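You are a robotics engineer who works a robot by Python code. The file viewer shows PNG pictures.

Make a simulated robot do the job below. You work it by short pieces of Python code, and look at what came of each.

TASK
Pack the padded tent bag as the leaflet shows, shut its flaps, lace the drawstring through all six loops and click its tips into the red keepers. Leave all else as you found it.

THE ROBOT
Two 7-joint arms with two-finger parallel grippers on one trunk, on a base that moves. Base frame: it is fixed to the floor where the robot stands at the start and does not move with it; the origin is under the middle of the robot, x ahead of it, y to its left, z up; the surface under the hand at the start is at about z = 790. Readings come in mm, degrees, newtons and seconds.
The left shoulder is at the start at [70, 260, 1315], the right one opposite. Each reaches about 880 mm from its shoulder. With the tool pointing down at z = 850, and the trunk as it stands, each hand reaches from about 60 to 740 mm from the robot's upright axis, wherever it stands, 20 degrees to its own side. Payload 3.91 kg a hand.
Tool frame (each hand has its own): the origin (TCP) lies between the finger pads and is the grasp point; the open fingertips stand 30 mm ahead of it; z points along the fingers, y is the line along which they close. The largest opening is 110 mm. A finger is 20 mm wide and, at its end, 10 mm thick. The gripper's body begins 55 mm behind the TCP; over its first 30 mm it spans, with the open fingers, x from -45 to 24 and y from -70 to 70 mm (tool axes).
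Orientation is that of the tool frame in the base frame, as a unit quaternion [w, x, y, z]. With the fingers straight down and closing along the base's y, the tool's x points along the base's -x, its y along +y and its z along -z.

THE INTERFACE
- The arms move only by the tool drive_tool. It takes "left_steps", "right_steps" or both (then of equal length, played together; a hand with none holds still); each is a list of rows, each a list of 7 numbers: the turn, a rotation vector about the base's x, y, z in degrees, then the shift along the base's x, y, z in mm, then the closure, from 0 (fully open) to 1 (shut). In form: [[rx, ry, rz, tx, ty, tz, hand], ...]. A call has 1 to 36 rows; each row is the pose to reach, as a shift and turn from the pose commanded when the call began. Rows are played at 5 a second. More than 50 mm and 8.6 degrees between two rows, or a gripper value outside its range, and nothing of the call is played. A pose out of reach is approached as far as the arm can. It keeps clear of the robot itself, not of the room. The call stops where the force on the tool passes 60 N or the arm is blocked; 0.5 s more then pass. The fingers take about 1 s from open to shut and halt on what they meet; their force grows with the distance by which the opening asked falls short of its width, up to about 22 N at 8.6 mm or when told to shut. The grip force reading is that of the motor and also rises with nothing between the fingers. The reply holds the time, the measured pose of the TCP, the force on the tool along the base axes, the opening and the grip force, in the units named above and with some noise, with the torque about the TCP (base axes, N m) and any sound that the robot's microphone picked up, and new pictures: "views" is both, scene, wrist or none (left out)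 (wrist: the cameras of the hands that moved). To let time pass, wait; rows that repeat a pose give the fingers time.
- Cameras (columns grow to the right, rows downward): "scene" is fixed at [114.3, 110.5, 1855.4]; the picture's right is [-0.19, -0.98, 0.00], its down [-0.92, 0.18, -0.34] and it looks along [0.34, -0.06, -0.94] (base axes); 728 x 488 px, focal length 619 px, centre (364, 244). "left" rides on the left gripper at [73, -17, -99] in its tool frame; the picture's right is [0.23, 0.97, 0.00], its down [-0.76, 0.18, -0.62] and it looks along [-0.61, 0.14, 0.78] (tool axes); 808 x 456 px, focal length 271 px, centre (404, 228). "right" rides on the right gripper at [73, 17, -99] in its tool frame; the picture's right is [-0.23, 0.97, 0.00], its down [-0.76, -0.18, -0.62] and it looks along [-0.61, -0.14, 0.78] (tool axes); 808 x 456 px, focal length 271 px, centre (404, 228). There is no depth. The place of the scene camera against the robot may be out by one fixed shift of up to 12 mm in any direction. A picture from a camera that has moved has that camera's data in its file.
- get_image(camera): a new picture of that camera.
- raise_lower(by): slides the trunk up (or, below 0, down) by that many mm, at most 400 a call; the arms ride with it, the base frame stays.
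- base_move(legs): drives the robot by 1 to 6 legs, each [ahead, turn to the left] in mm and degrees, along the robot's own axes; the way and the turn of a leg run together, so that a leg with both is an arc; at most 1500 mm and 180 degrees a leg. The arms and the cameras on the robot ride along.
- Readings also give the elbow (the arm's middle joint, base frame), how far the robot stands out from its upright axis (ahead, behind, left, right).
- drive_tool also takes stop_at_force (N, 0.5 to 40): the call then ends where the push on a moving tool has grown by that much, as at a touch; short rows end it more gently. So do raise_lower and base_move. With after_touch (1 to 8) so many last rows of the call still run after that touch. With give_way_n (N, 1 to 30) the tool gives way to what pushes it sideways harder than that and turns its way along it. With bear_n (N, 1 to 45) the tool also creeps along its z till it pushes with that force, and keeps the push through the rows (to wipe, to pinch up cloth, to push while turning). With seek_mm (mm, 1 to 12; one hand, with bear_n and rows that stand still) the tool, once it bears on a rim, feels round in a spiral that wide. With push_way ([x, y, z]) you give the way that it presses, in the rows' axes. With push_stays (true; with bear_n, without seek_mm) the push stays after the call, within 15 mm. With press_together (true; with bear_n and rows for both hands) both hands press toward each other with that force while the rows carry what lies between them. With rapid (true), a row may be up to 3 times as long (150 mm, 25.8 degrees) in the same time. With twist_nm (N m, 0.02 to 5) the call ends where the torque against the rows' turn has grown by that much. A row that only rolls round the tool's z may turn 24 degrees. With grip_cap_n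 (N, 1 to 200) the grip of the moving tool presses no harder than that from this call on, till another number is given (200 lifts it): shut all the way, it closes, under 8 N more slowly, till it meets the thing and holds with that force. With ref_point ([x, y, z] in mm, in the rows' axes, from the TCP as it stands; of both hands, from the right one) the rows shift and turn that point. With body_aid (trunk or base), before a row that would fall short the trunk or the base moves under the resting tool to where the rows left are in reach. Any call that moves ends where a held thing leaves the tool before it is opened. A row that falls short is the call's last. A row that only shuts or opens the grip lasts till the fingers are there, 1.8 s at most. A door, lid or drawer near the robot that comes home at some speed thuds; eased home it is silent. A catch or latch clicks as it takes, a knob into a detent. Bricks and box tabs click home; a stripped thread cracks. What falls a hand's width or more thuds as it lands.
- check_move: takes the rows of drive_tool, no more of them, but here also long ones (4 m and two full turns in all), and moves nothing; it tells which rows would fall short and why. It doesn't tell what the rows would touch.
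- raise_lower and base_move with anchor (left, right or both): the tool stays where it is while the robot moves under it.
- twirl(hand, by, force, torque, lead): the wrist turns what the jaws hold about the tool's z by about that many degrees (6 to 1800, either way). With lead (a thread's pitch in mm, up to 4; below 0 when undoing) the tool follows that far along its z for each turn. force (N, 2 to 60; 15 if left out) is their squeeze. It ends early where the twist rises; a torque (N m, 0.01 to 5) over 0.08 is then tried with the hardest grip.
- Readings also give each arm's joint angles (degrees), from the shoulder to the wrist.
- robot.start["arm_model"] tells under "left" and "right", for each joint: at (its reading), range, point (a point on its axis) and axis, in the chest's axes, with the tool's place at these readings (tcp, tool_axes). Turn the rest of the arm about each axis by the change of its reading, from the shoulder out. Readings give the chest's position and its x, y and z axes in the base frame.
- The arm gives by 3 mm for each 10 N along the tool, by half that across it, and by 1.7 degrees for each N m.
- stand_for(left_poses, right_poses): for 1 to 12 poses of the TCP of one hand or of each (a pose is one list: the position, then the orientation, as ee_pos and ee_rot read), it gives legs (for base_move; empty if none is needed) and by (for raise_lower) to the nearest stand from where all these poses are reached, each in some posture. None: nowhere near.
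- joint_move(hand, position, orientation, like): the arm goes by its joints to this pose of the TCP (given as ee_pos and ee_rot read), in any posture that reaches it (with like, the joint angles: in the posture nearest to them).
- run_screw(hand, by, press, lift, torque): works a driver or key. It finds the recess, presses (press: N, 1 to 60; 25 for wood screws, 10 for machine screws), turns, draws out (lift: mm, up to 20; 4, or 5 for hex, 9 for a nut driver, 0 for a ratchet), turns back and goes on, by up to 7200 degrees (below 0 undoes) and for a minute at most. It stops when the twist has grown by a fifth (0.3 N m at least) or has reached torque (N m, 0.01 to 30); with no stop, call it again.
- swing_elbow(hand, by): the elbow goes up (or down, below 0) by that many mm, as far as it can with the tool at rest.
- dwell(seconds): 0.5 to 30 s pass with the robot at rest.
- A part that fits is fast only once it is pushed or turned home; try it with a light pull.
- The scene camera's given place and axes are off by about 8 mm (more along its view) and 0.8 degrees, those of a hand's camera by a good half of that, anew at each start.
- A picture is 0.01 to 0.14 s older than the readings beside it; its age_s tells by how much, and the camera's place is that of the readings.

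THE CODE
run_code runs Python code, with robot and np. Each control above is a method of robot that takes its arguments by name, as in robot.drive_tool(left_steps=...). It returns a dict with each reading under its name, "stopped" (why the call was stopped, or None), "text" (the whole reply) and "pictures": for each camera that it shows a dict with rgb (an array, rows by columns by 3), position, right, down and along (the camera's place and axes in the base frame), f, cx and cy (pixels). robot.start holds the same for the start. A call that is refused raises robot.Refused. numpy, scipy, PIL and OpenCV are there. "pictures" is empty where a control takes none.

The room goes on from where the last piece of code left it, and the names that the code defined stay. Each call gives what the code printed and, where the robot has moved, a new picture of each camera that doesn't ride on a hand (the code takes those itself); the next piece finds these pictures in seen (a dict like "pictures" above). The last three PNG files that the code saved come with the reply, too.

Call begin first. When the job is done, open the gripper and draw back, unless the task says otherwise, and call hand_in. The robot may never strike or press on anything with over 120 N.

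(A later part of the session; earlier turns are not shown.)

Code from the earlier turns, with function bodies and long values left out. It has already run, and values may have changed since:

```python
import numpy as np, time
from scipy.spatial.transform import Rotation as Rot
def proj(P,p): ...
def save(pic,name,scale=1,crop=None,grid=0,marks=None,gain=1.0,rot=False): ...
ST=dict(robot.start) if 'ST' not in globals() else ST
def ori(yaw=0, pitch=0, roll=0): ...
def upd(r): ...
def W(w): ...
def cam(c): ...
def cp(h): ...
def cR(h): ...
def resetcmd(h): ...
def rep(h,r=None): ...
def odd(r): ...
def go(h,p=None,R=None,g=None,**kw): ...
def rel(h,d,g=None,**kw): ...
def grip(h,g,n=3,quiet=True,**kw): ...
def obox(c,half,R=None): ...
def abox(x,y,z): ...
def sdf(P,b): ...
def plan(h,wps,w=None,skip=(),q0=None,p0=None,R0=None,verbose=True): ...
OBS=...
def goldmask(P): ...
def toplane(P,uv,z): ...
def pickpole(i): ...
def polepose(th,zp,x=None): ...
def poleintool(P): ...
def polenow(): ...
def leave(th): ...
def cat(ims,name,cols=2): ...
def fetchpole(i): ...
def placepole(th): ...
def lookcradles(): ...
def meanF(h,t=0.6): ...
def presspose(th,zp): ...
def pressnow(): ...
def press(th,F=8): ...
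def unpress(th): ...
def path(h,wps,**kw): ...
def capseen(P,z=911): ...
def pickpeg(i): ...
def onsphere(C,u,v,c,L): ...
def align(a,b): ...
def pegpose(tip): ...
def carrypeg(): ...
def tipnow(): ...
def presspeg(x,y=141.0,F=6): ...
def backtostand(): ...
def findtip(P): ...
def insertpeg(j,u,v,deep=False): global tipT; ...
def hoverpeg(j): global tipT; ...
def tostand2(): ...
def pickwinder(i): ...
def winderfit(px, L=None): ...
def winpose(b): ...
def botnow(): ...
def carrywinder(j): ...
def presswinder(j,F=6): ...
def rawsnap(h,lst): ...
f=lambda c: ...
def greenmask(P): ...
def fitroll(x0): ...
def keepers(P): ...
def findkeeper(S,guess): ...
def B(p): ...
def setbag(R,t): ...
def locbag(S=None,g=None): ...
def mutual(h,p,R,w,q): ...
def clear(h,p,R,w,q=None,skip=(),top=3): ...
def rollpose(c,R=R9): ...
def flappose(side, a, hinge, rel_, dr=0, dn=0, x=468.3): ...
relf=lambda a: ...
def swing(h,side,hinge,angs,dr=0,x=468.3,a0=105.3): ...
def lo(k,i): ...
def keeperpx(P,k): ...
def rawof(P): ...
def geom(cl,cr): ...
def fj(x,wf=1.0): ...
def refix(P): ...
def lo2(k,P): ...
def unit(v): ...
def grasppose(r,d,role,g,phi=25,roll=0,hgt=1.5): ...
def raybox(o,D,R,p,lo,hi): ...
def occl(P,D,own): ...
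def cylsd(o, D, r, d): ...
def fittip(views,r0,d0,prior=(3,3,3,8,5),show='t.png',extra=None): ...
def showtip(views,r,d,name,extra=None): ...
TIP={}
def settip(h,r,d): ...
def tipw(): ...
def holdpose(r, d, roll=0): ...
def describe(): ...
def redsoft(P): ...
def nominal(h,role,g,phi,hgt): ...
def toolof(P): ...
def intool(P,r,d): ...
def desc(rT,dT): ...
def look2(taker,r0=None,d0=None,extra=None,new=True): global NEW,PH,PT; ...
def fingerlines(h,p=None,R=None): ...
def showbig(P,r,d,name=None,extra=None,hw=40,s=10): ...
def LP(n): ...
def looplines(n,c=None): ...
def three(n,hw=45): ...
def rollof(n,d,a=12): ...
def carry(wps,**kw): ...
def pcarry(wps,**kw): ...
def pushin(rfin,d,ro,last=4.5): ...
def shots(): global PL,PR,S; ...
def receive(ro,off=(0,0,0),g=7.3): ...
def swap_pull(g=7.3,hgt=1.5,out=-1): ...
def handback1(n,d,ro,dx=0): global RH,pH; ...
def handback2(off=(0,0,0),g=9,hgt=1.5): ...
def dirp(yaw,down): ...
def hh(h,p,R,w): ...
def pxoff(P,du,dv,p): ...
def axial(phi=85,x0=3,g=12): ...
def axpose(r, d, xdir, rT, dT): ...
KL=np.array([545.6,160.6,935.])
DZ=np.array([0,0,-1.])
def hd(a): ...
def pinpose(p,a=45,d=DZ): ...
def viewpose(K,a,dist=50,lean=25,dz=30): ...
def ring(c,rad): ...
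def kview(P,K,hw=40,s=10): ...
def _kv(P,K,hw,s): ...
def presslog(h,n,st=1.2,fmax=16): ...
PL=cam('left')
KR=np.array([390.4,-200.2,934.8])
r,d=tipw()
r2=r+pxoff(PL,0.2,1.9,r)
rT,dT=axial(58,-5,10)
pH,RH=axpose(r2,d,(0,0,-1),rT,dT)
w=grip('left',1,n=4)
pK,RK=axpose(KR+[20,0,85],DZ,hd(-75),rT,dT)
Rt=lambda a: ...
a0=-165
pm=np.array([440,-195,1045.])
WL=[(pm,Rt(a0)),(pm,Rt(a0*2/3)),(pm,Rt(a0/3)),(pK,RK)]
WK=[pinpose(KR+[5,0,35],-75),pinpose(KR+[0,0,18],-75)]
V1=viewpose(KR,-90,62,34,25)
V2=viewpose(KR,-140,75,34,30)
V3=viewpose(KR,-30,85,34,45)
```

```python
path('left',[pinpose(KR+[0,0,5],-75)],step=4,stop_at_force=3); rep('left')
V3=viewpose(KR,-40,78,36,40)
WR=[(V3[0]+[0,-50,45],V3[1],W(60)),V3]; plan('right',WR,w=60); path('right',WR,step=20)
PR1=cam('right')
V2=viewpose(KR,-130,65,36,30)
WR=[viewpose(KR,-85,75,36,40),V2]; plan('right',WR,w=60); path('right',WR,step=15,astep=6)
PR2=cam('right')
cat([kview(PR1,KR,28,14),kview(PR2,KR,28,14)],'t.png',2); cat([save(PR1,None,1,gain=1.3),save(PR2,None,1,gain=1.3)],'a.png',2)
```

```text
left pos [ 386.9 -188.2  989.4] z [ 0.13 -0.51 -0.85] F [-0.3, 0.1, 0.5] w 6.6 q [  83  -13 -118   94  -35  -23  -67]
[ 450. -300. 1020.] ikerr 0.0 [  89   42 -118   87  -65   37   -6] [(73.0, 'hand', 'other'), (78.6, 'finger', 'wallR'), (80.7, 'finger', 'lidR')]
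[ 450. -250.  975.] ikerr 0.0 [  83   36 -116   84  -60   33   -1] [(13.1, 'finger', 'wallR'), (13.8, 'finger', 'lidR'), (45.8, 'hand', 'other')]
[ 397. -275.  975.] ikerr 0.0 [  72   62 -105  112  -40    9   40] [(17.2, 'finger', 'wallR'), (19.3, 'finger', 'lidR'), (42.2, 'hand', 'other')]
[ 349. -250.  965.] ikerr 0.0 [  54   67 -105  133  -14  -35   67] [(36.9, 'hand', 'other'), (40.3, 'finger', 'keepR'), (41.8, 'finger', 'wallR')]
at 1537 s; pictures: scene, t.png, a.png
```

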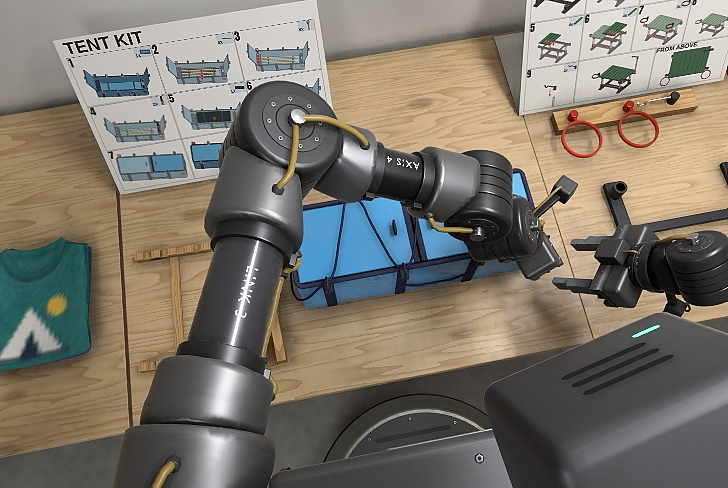

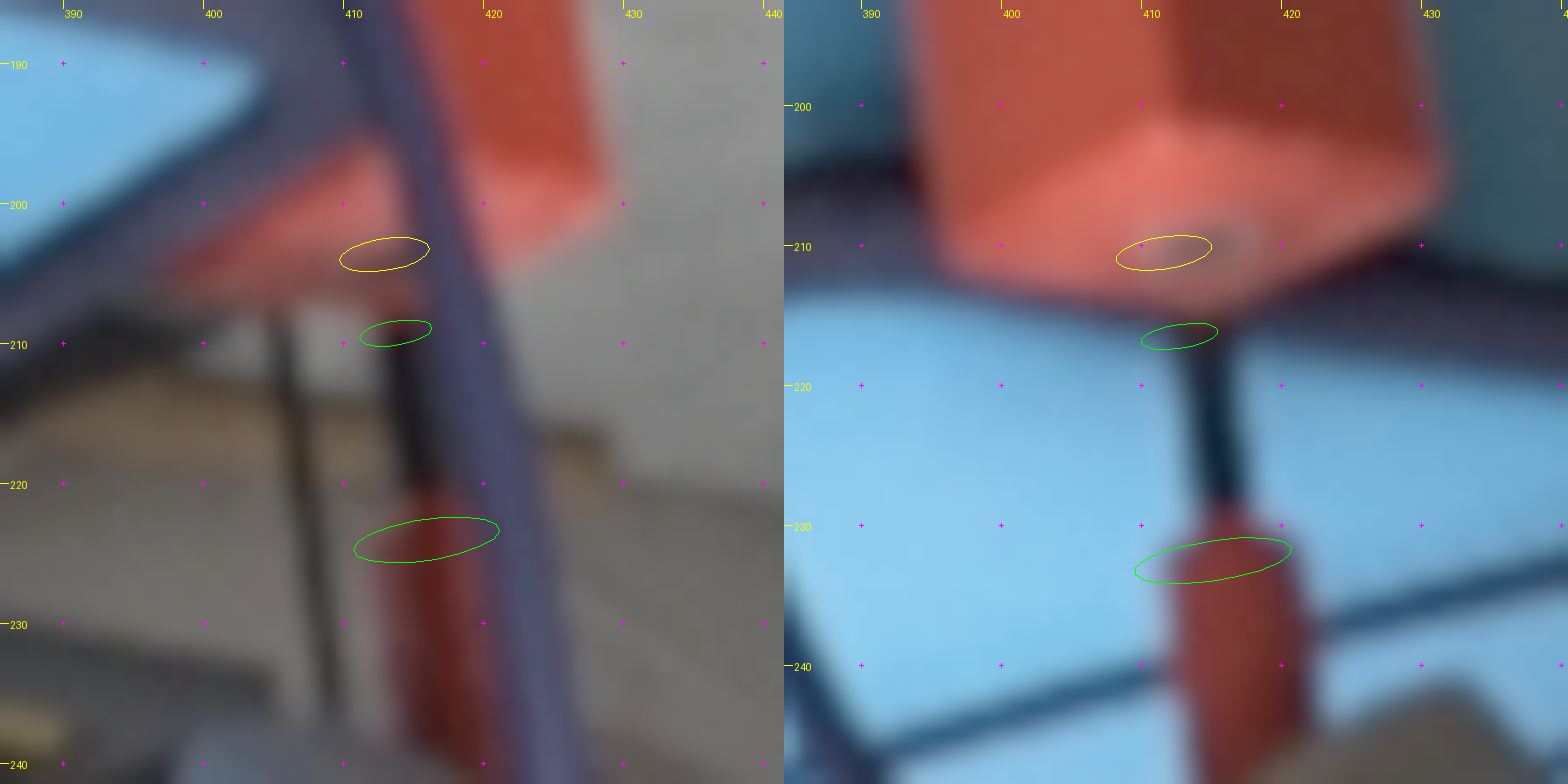

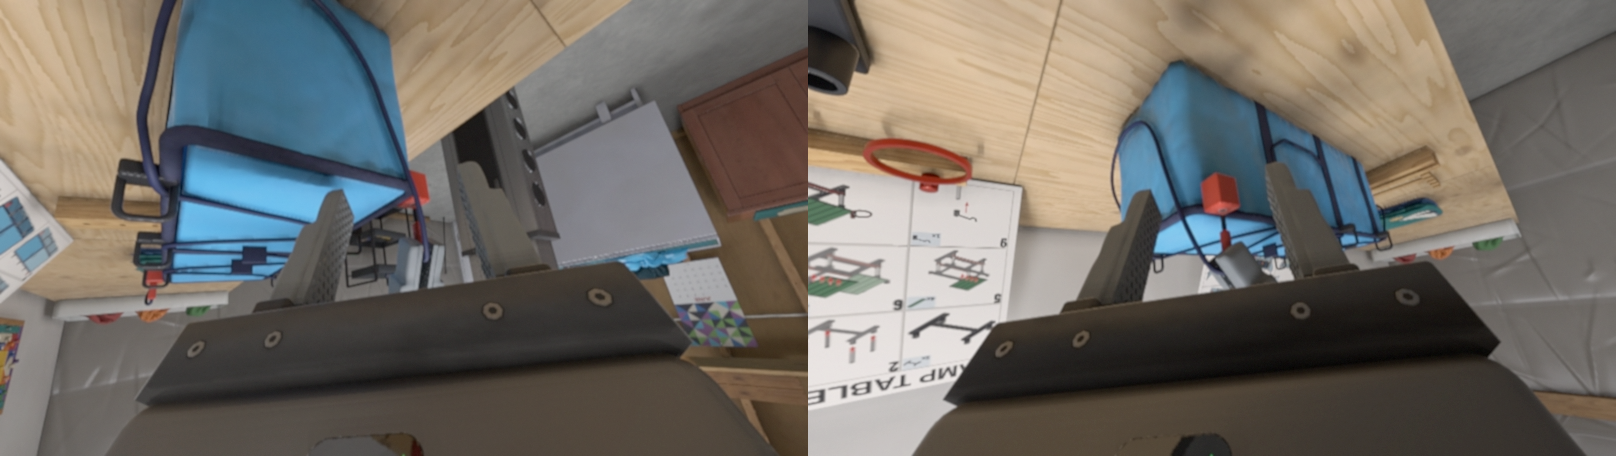

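```python
o=PR2['right'].copy(); o[2]=0; rel('left',unit(o)*0.3,step=2)
r_=rel('left',[0,0,-6.5],step=1.5,stop_at_force=3); print(meanF('left',0.6),tipw()[0]+34*DZ)
kview(cam('right'),KR,24,14).save('t.png')
```

```text
[-0.4  0.5  0.9] [ 390.06590882 -199.5528212   932.66066179]
at 1539 s; pictures: scene, t.png
```

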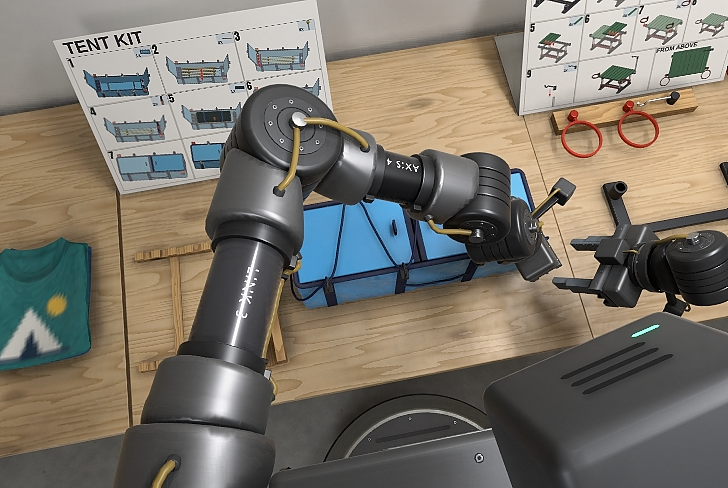

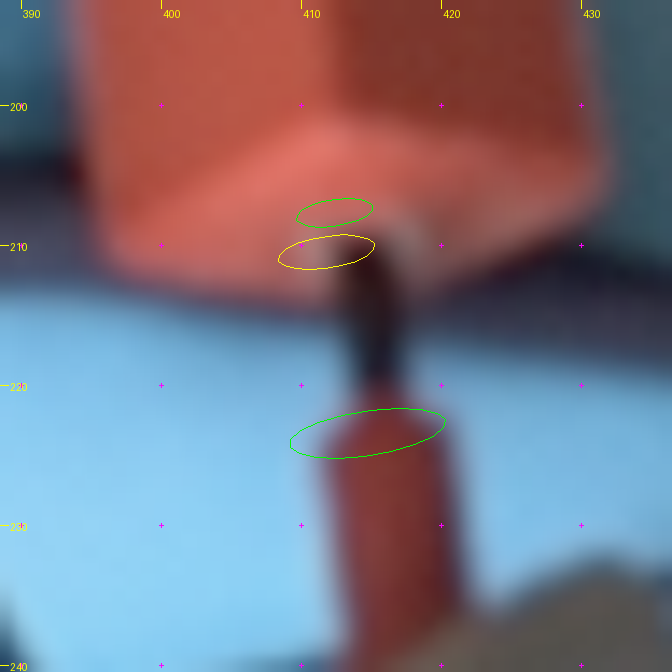

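```python
presslog('left',11,1.2,14)
kview(cam('right'),KR,24,14).save('t.png')
```

```text
0 [ 386.6 -188.7  985.7] [-0.2  0.4  1.1] 6.6
1 [ 387.4 -188.7  983.1] [-0.5  0.2  2.3] 6.6
2 [ 387.4 -188.7  981.6] [0.5 0.1 3. ] 6.6
3 [ 387.4 -188.7  981.2] [-0.1  0.8  2.9] 6.6
4 [ 387.3 -187.6  979.8] [1.1 0.2 5.3] 6.6
5 [ 387.8 -188.   979.9] [0.5 0.  6.9] 6.6
6 [ 387.8 -188.   979.5] [0.3 0.4 8.8] 6.6
7 [ 387.8 -186.7  977.8] [0.8 0.3 5.9] 6.6
left pos [ 387.  -188.5  977.1] z [ 0.14 -0.51 -0.85] F [0.4, 0.7, 6.2] w 6.6 q [  82  -13 -118   93  -34  -24  -68]
   > heard: snap
8 [ 387.  -188.5  976.9] [ 0.2 -0.4  6.1] 6.6
at 1548 s; pictures: scene, t.png
```

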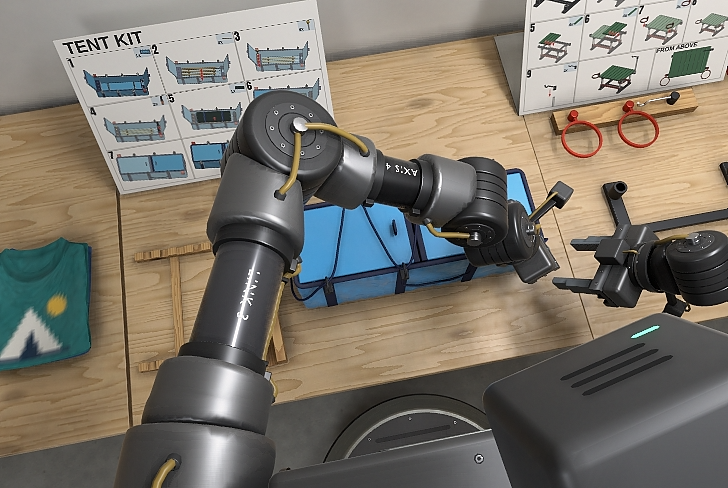

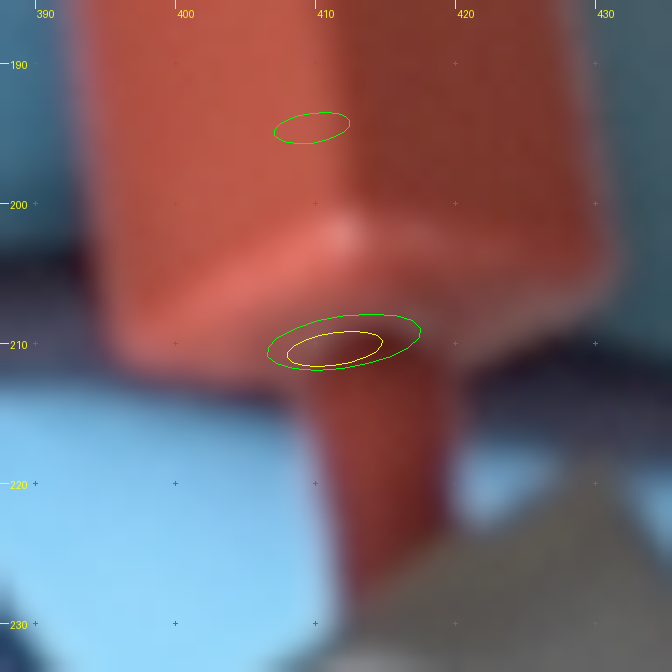

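```python
presslog('left',5,1.0,11)
a=kview(cam('right'),KR,24,14)
rel('left',[0,0,3.2],step=2); print(meanF('left',0.5))
grip('left',W(12),n=3); grip('left',W(30),n=2); resetcmd('left'); print(meanF('left',0.5))
rel('left',[0,8,25],step=6,stop_at_force=4); rel('left',[0,30,50],step=15,stop_at_force=4)
PR=cam('right'); u,v=np.round(proj(PR,KR+[0,0,15])).astype(int)
cat([a,save(PR,None,7,(u-48,v-48,u+48,v+48),gain=1.4).rotate(180)],'t.png',2)
```

```text
0 [ 386.1 -187.5  974.7] [1.1 0.6 6.6] 6.6
1 [ 386.1 -187.5  974.3] [0.9 1.2 7.2] 6.6
2 [ 386.9 -187.6  973.8] [0.4 0.3 9.4] 6.6
3 [ 386.8 -187.6  973.6] [ 0.4  1.6 12.3] 6.6
[ 1.1 -0.3  4.9]
[-0.9 -0.1 -0.3]
at 1560 s; pictures: scene, t.png
```

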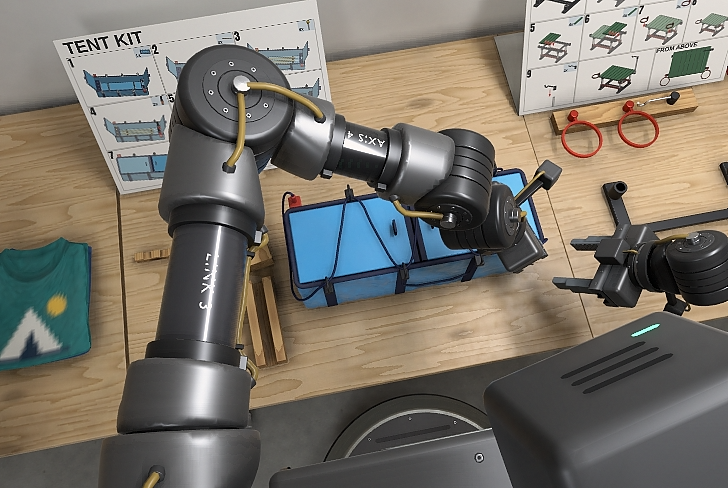

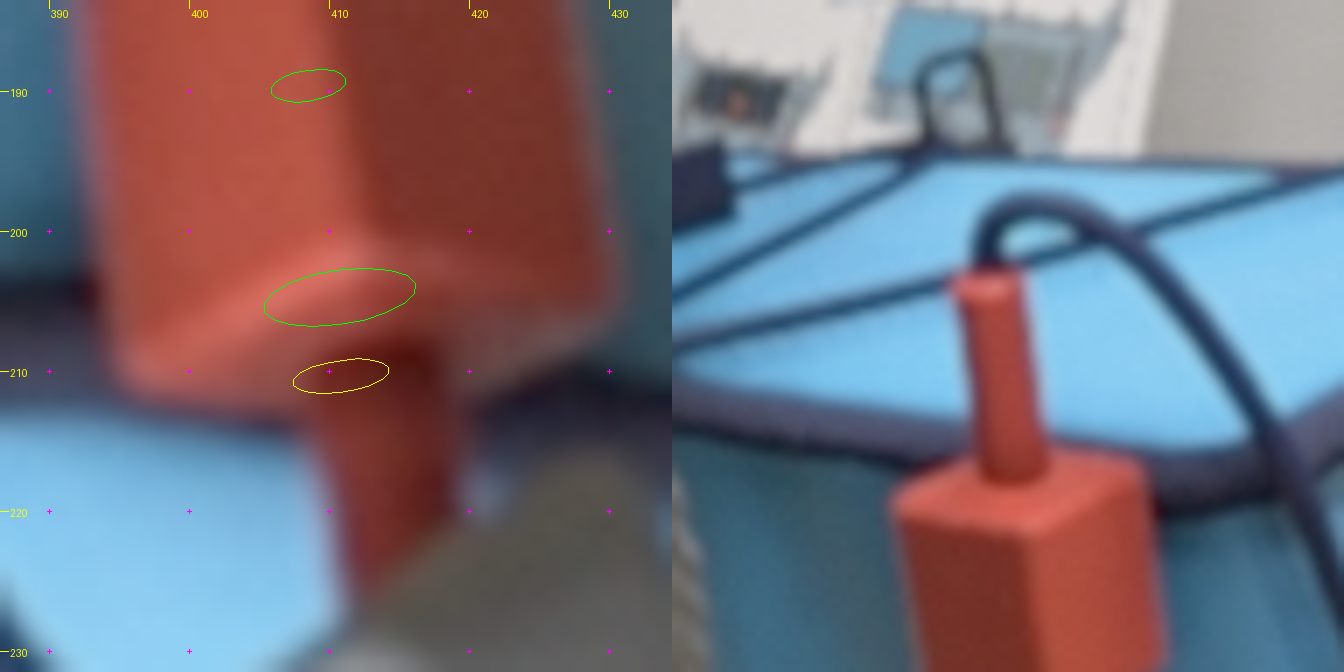

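```python
OBS['tipB']=abox((380,405),(-230,-190),(930,972))
WR=[(cp('right')+[-5,-45,50],cR('right')),((380,-420,1120),ori(90,20))]
plan('right',WR); path('right',WR,step=25); grip('right',0,n=2)
WL=[((420,-100,1090),Rt(0)),((430,-60,1095),Rt(-55)),((440,-20,1095),Rt(-110)),((450,-40,1060),ori(-90,20))]
plan('left',WL); path('left',WL,step=25); grip('left',0,n=4)
I1=cam('left')
WL=[((460,110,1050),ori(-90,20))]; plan('left',WL); path('left',WL,step=25); I2=cam('left')
V=viewpose(KL,90,75,36,30); WL=[((500,270,1040),ori(-90,30)),V]; plan('left',WL); path('left',WL,step=25); I3=cam('left')
save(I1,'a.png',2,gain=1.2,rot=True); save(I2,'b.png',2,gain=1.2,rot=True)
u,v=np.round(proj(I3,KL+[0,0,10])).astype(int)
cat([save(I3,None,1,gain=1.3,rot=True),save(I3,None,9,(u-40,v-40,u+40,v+40),gain=1.4,rot=True)],'c.png',2)
```

```text
[ 343. -295. 1015.] ikerr 0.0 [  61   78 -102  138  -23  -28   71] [(34.4, 'finger', 'tipB'), (52.1, 'finger', 'keepR'), (64.7, 'finger', 'wallR')]
[ 380. -420. 1120.] ikerr 0.0 [ 89  79 -90 120 -76  15  43] [(70.1, 'finger', 'tipB'), (97.8, 'hand', 'other'), (107.0, 'finger', 'keepR')]
[ 420. -100. 1090.] ikerr 0.0 [  96    2 -111  112  -41  -18  -62] [(73.6, 'finger', 'tipB'), (81.8, 'finger', 'N3'), (98.7, 'finger', 'lidR')]
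[ 430.  -60. 1095.] ikerr 0.1 [  93   10 -105  115  -46  -18  -12] [(106.7, 'finger', 'tabR'), (114.8, 'finger', 'N3'), (122.5, 'finger', 'lidR')]
[ 440.  -20. 1095.] ikerr 0.1 [  89   18 -101  118  -50  -18   38] [(107.3, 'finger', 'tabR'), (116.9, 'finger', 'N2'), (119.7, 'finger', 'N3')]
[ 450.  -40. 1060.] ikerr 0.0 [ 86   8 -98 102 -62  -6  92] [(77.6, 'finger', 'tabR'), (90.1, 'finger', 'N2'), (90.3, 'finger', 'F2')]
[ 460.  110. 1050.] ikerr 0.0 [  86   31 -101  113  -59   -5   80] [(62.6, 'finger', 'tipA'), (67.0, 'finger', 'N1'), (72.9, 'finger', 'F1')]
[ 500.  270. 1040.] ikerr 0.0 [  84   53 -102  102  -52   13   49] [(41.5, 'finger', 'tipA'), (76.4, 'finger', 'N1'), (80.9, 'finger', 'keepL')]
[546. 236. 965.] ikerr 0.0 [  75   43 -102   83  -43   19   42] [(41.1, 'finger', 'tipA'), (58.1, 'finger', 'wallL'), (60.1, 'finger', 'lidL')]
at 1577 s; pictures: scene, a.png, b.png, c.png
```

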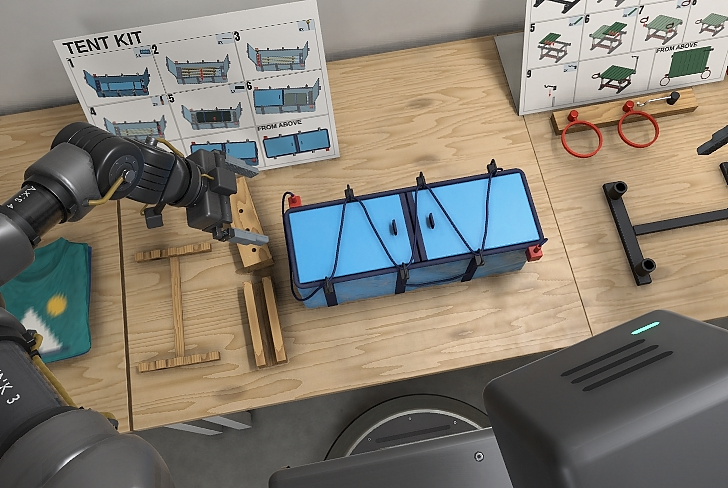

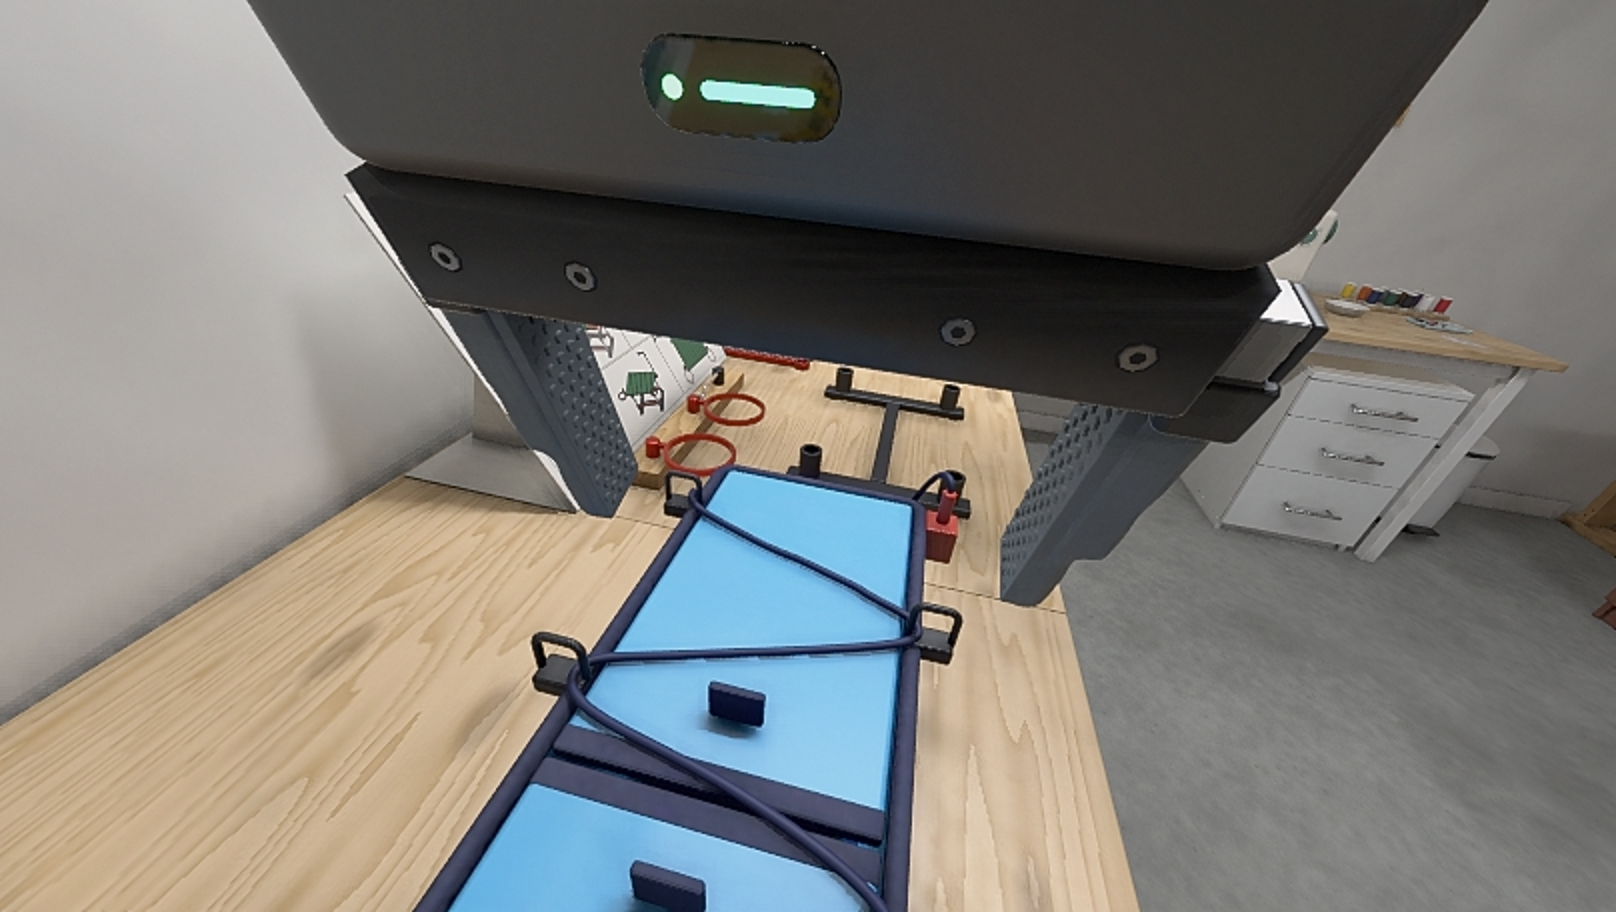

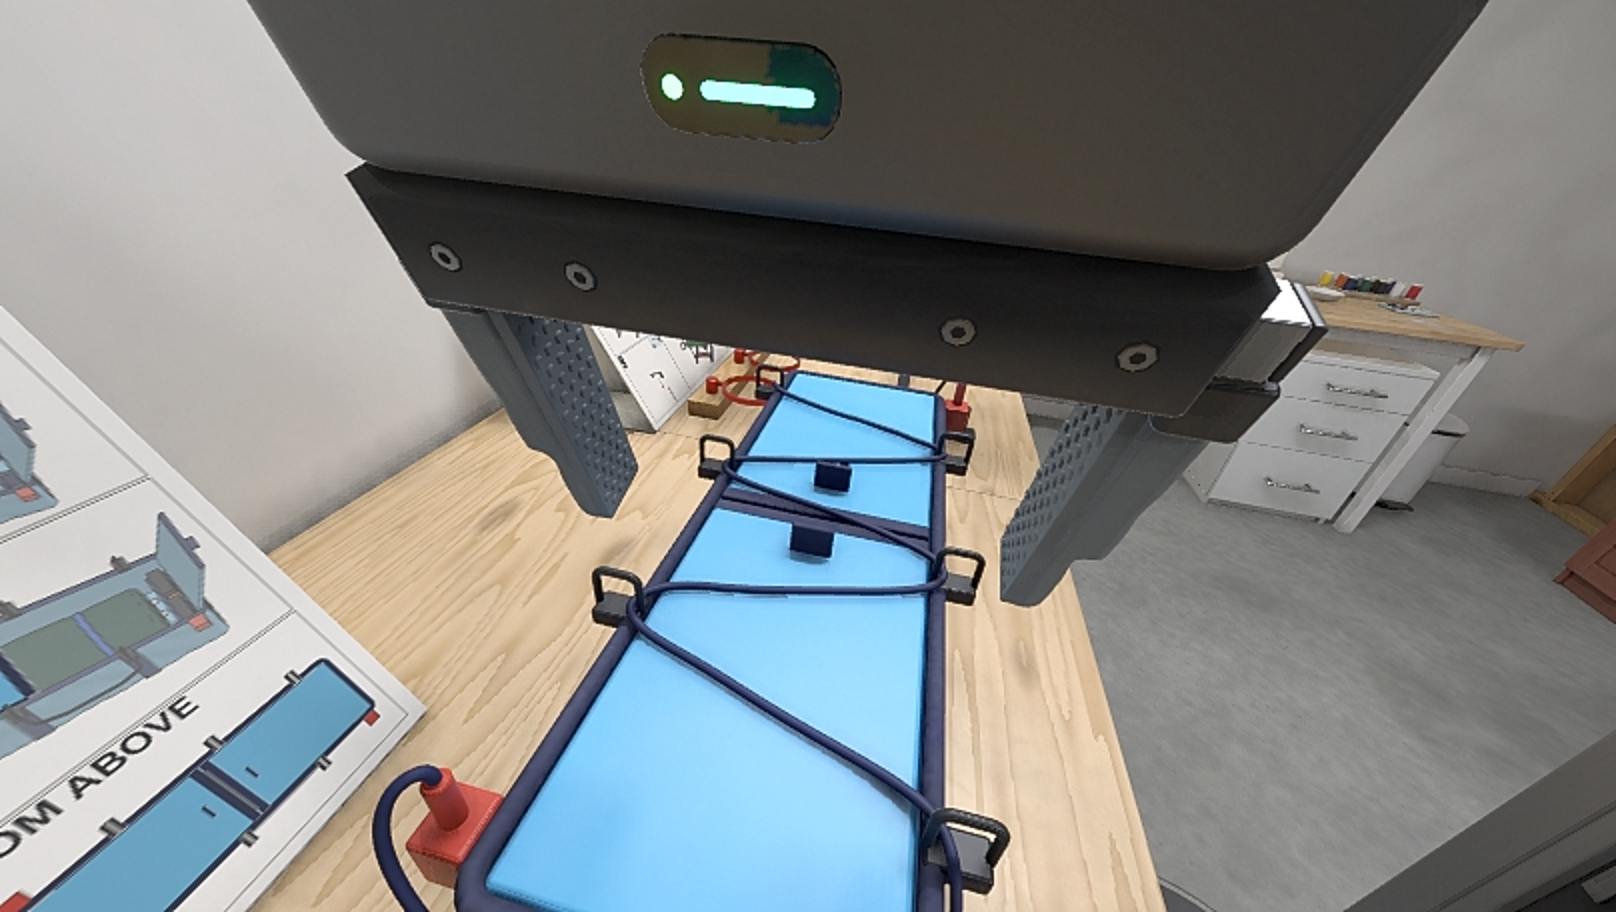

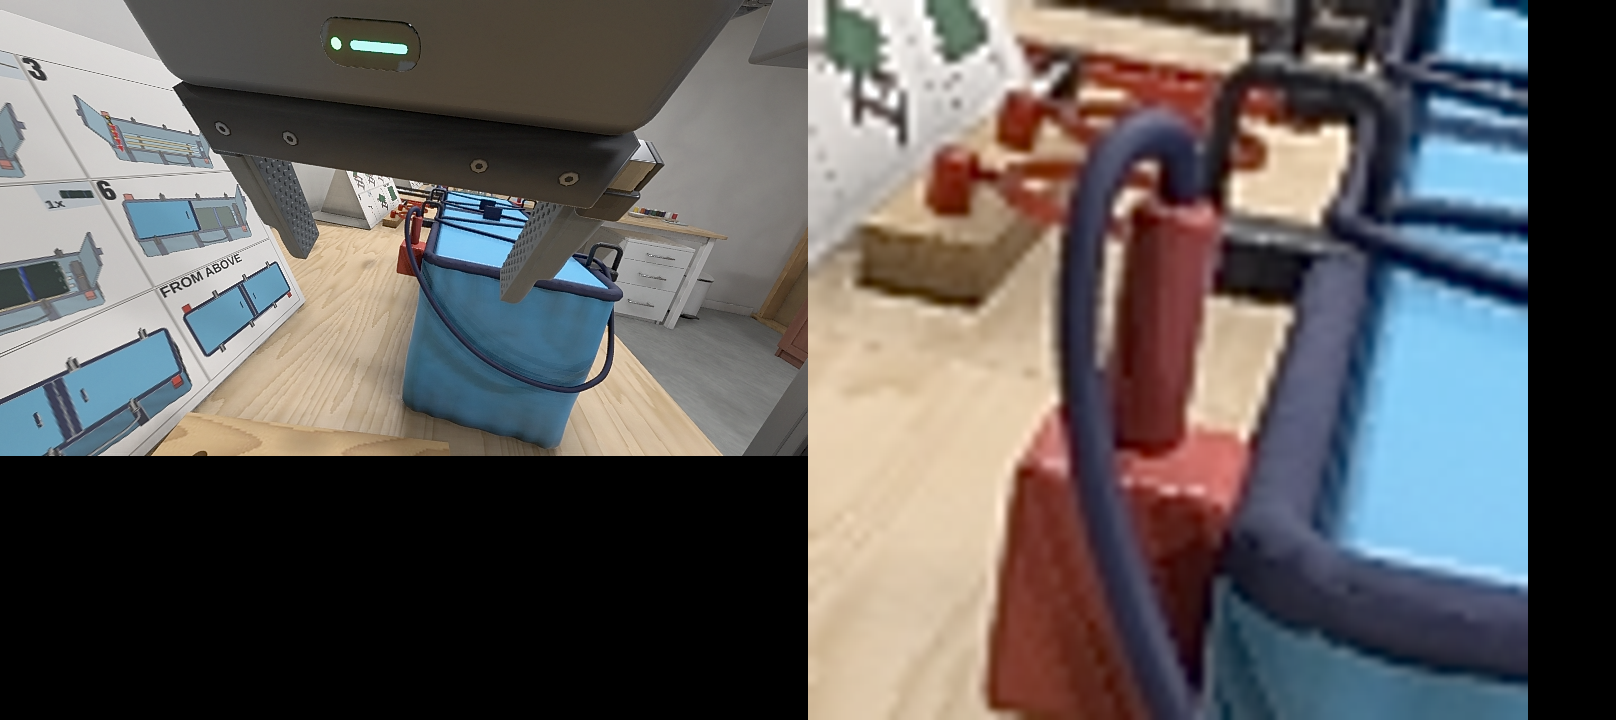

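```python
WL=[((490,300,1050),ori(-90,30)),((380,420,1130),ori(-90,20))]; plan('left',WL); path('left',WL,step=25)
r_=upd(robot.dwell(seconds=5)); print([l for l in r_['text'].split('\n') if 'heard' in l]); rep('left'); rep('right')
S=cam('scene'); S0=robot.start['pictures']['scene']
cat([save(S0,None,1.3),save(S,None,1.3)],'a.png',2); save(S,'s.png',4,(260,140,570,330))
```

```text
[ 490.  300. 1050.] ikerr 0.0 [  85   57 -102  103  -53   15   47] [(43.8, 'finger', 'tipA'), (57.4, 'finger', 'wallL'), (59.6, 'finger', 'lidL')]
[ 380.  420. 1130.] ikerr 0.0 [ 100   79 -101  121  -75   16   44] [(119.6, 'finger', 'tipA'), (157.8, 'finger', 'keepL'), (159.1, 'finger', 'wallL')]
[]
left pos [ 379.2  420.9 1128.4] z [-0.01 -0.34 -0.94] F [0.4, 0.5, 0.0] w 109.8 q [ 97  79 -97 121 -76  16  44]
right pos [ 379.3 -420.2 1120. ] z [-0.    0.34 -0.94] F [-0.1, -0.1, 0.0] w 109.3 q [ 87  79 -87 120 -77  15  43]
at 1585 s; pictures: scene, a.png, s.png
```

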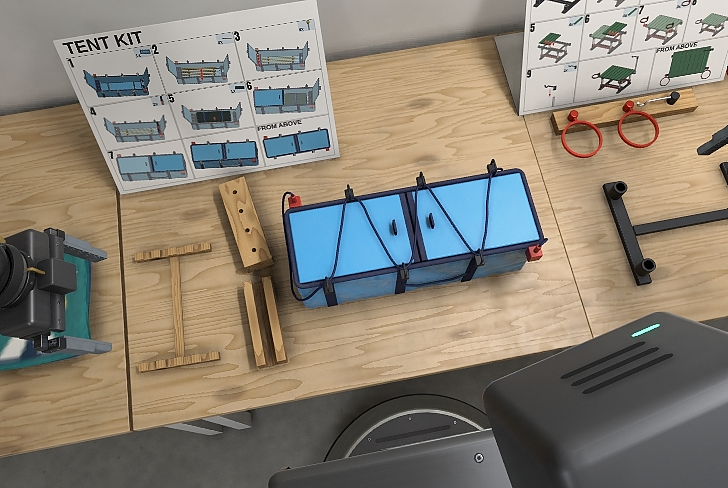

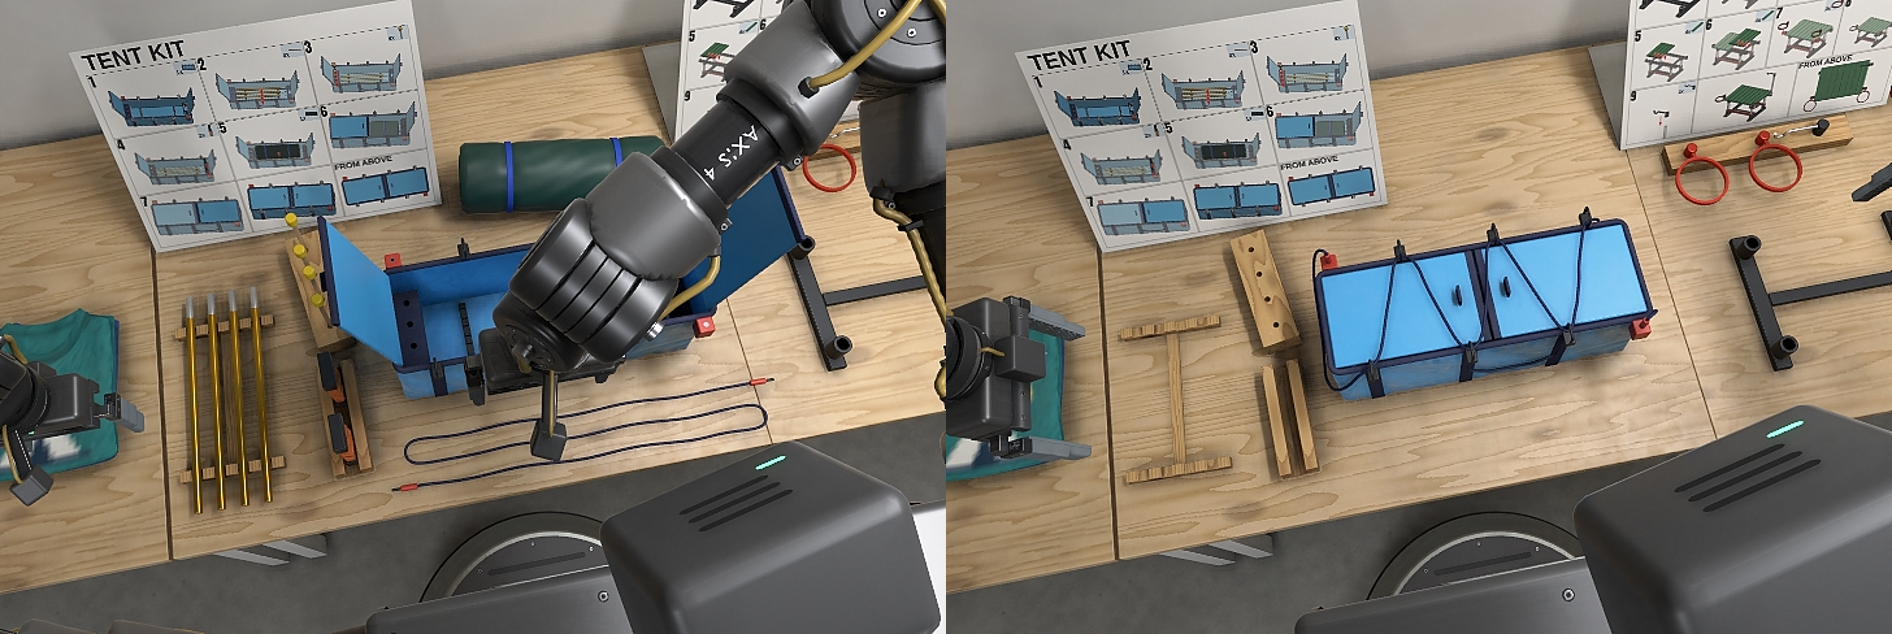

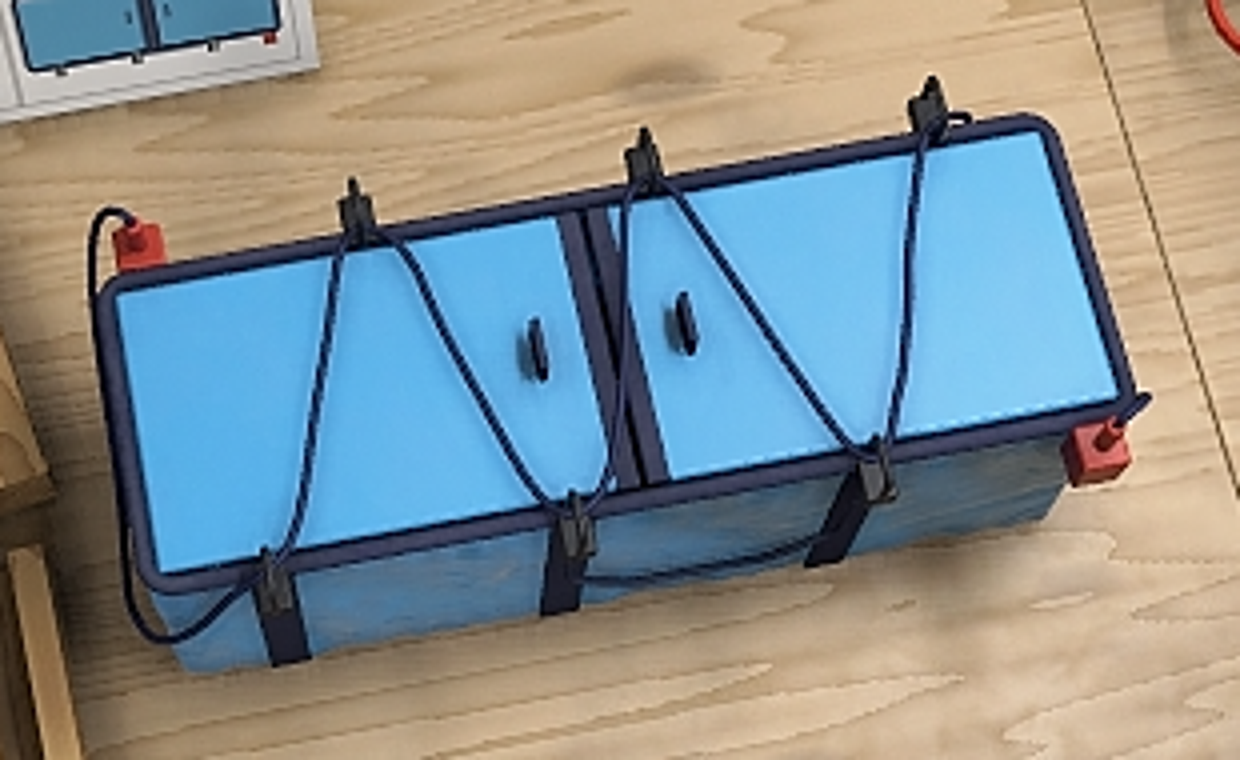

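Request:
hand_in()

```text
Handed in.
```

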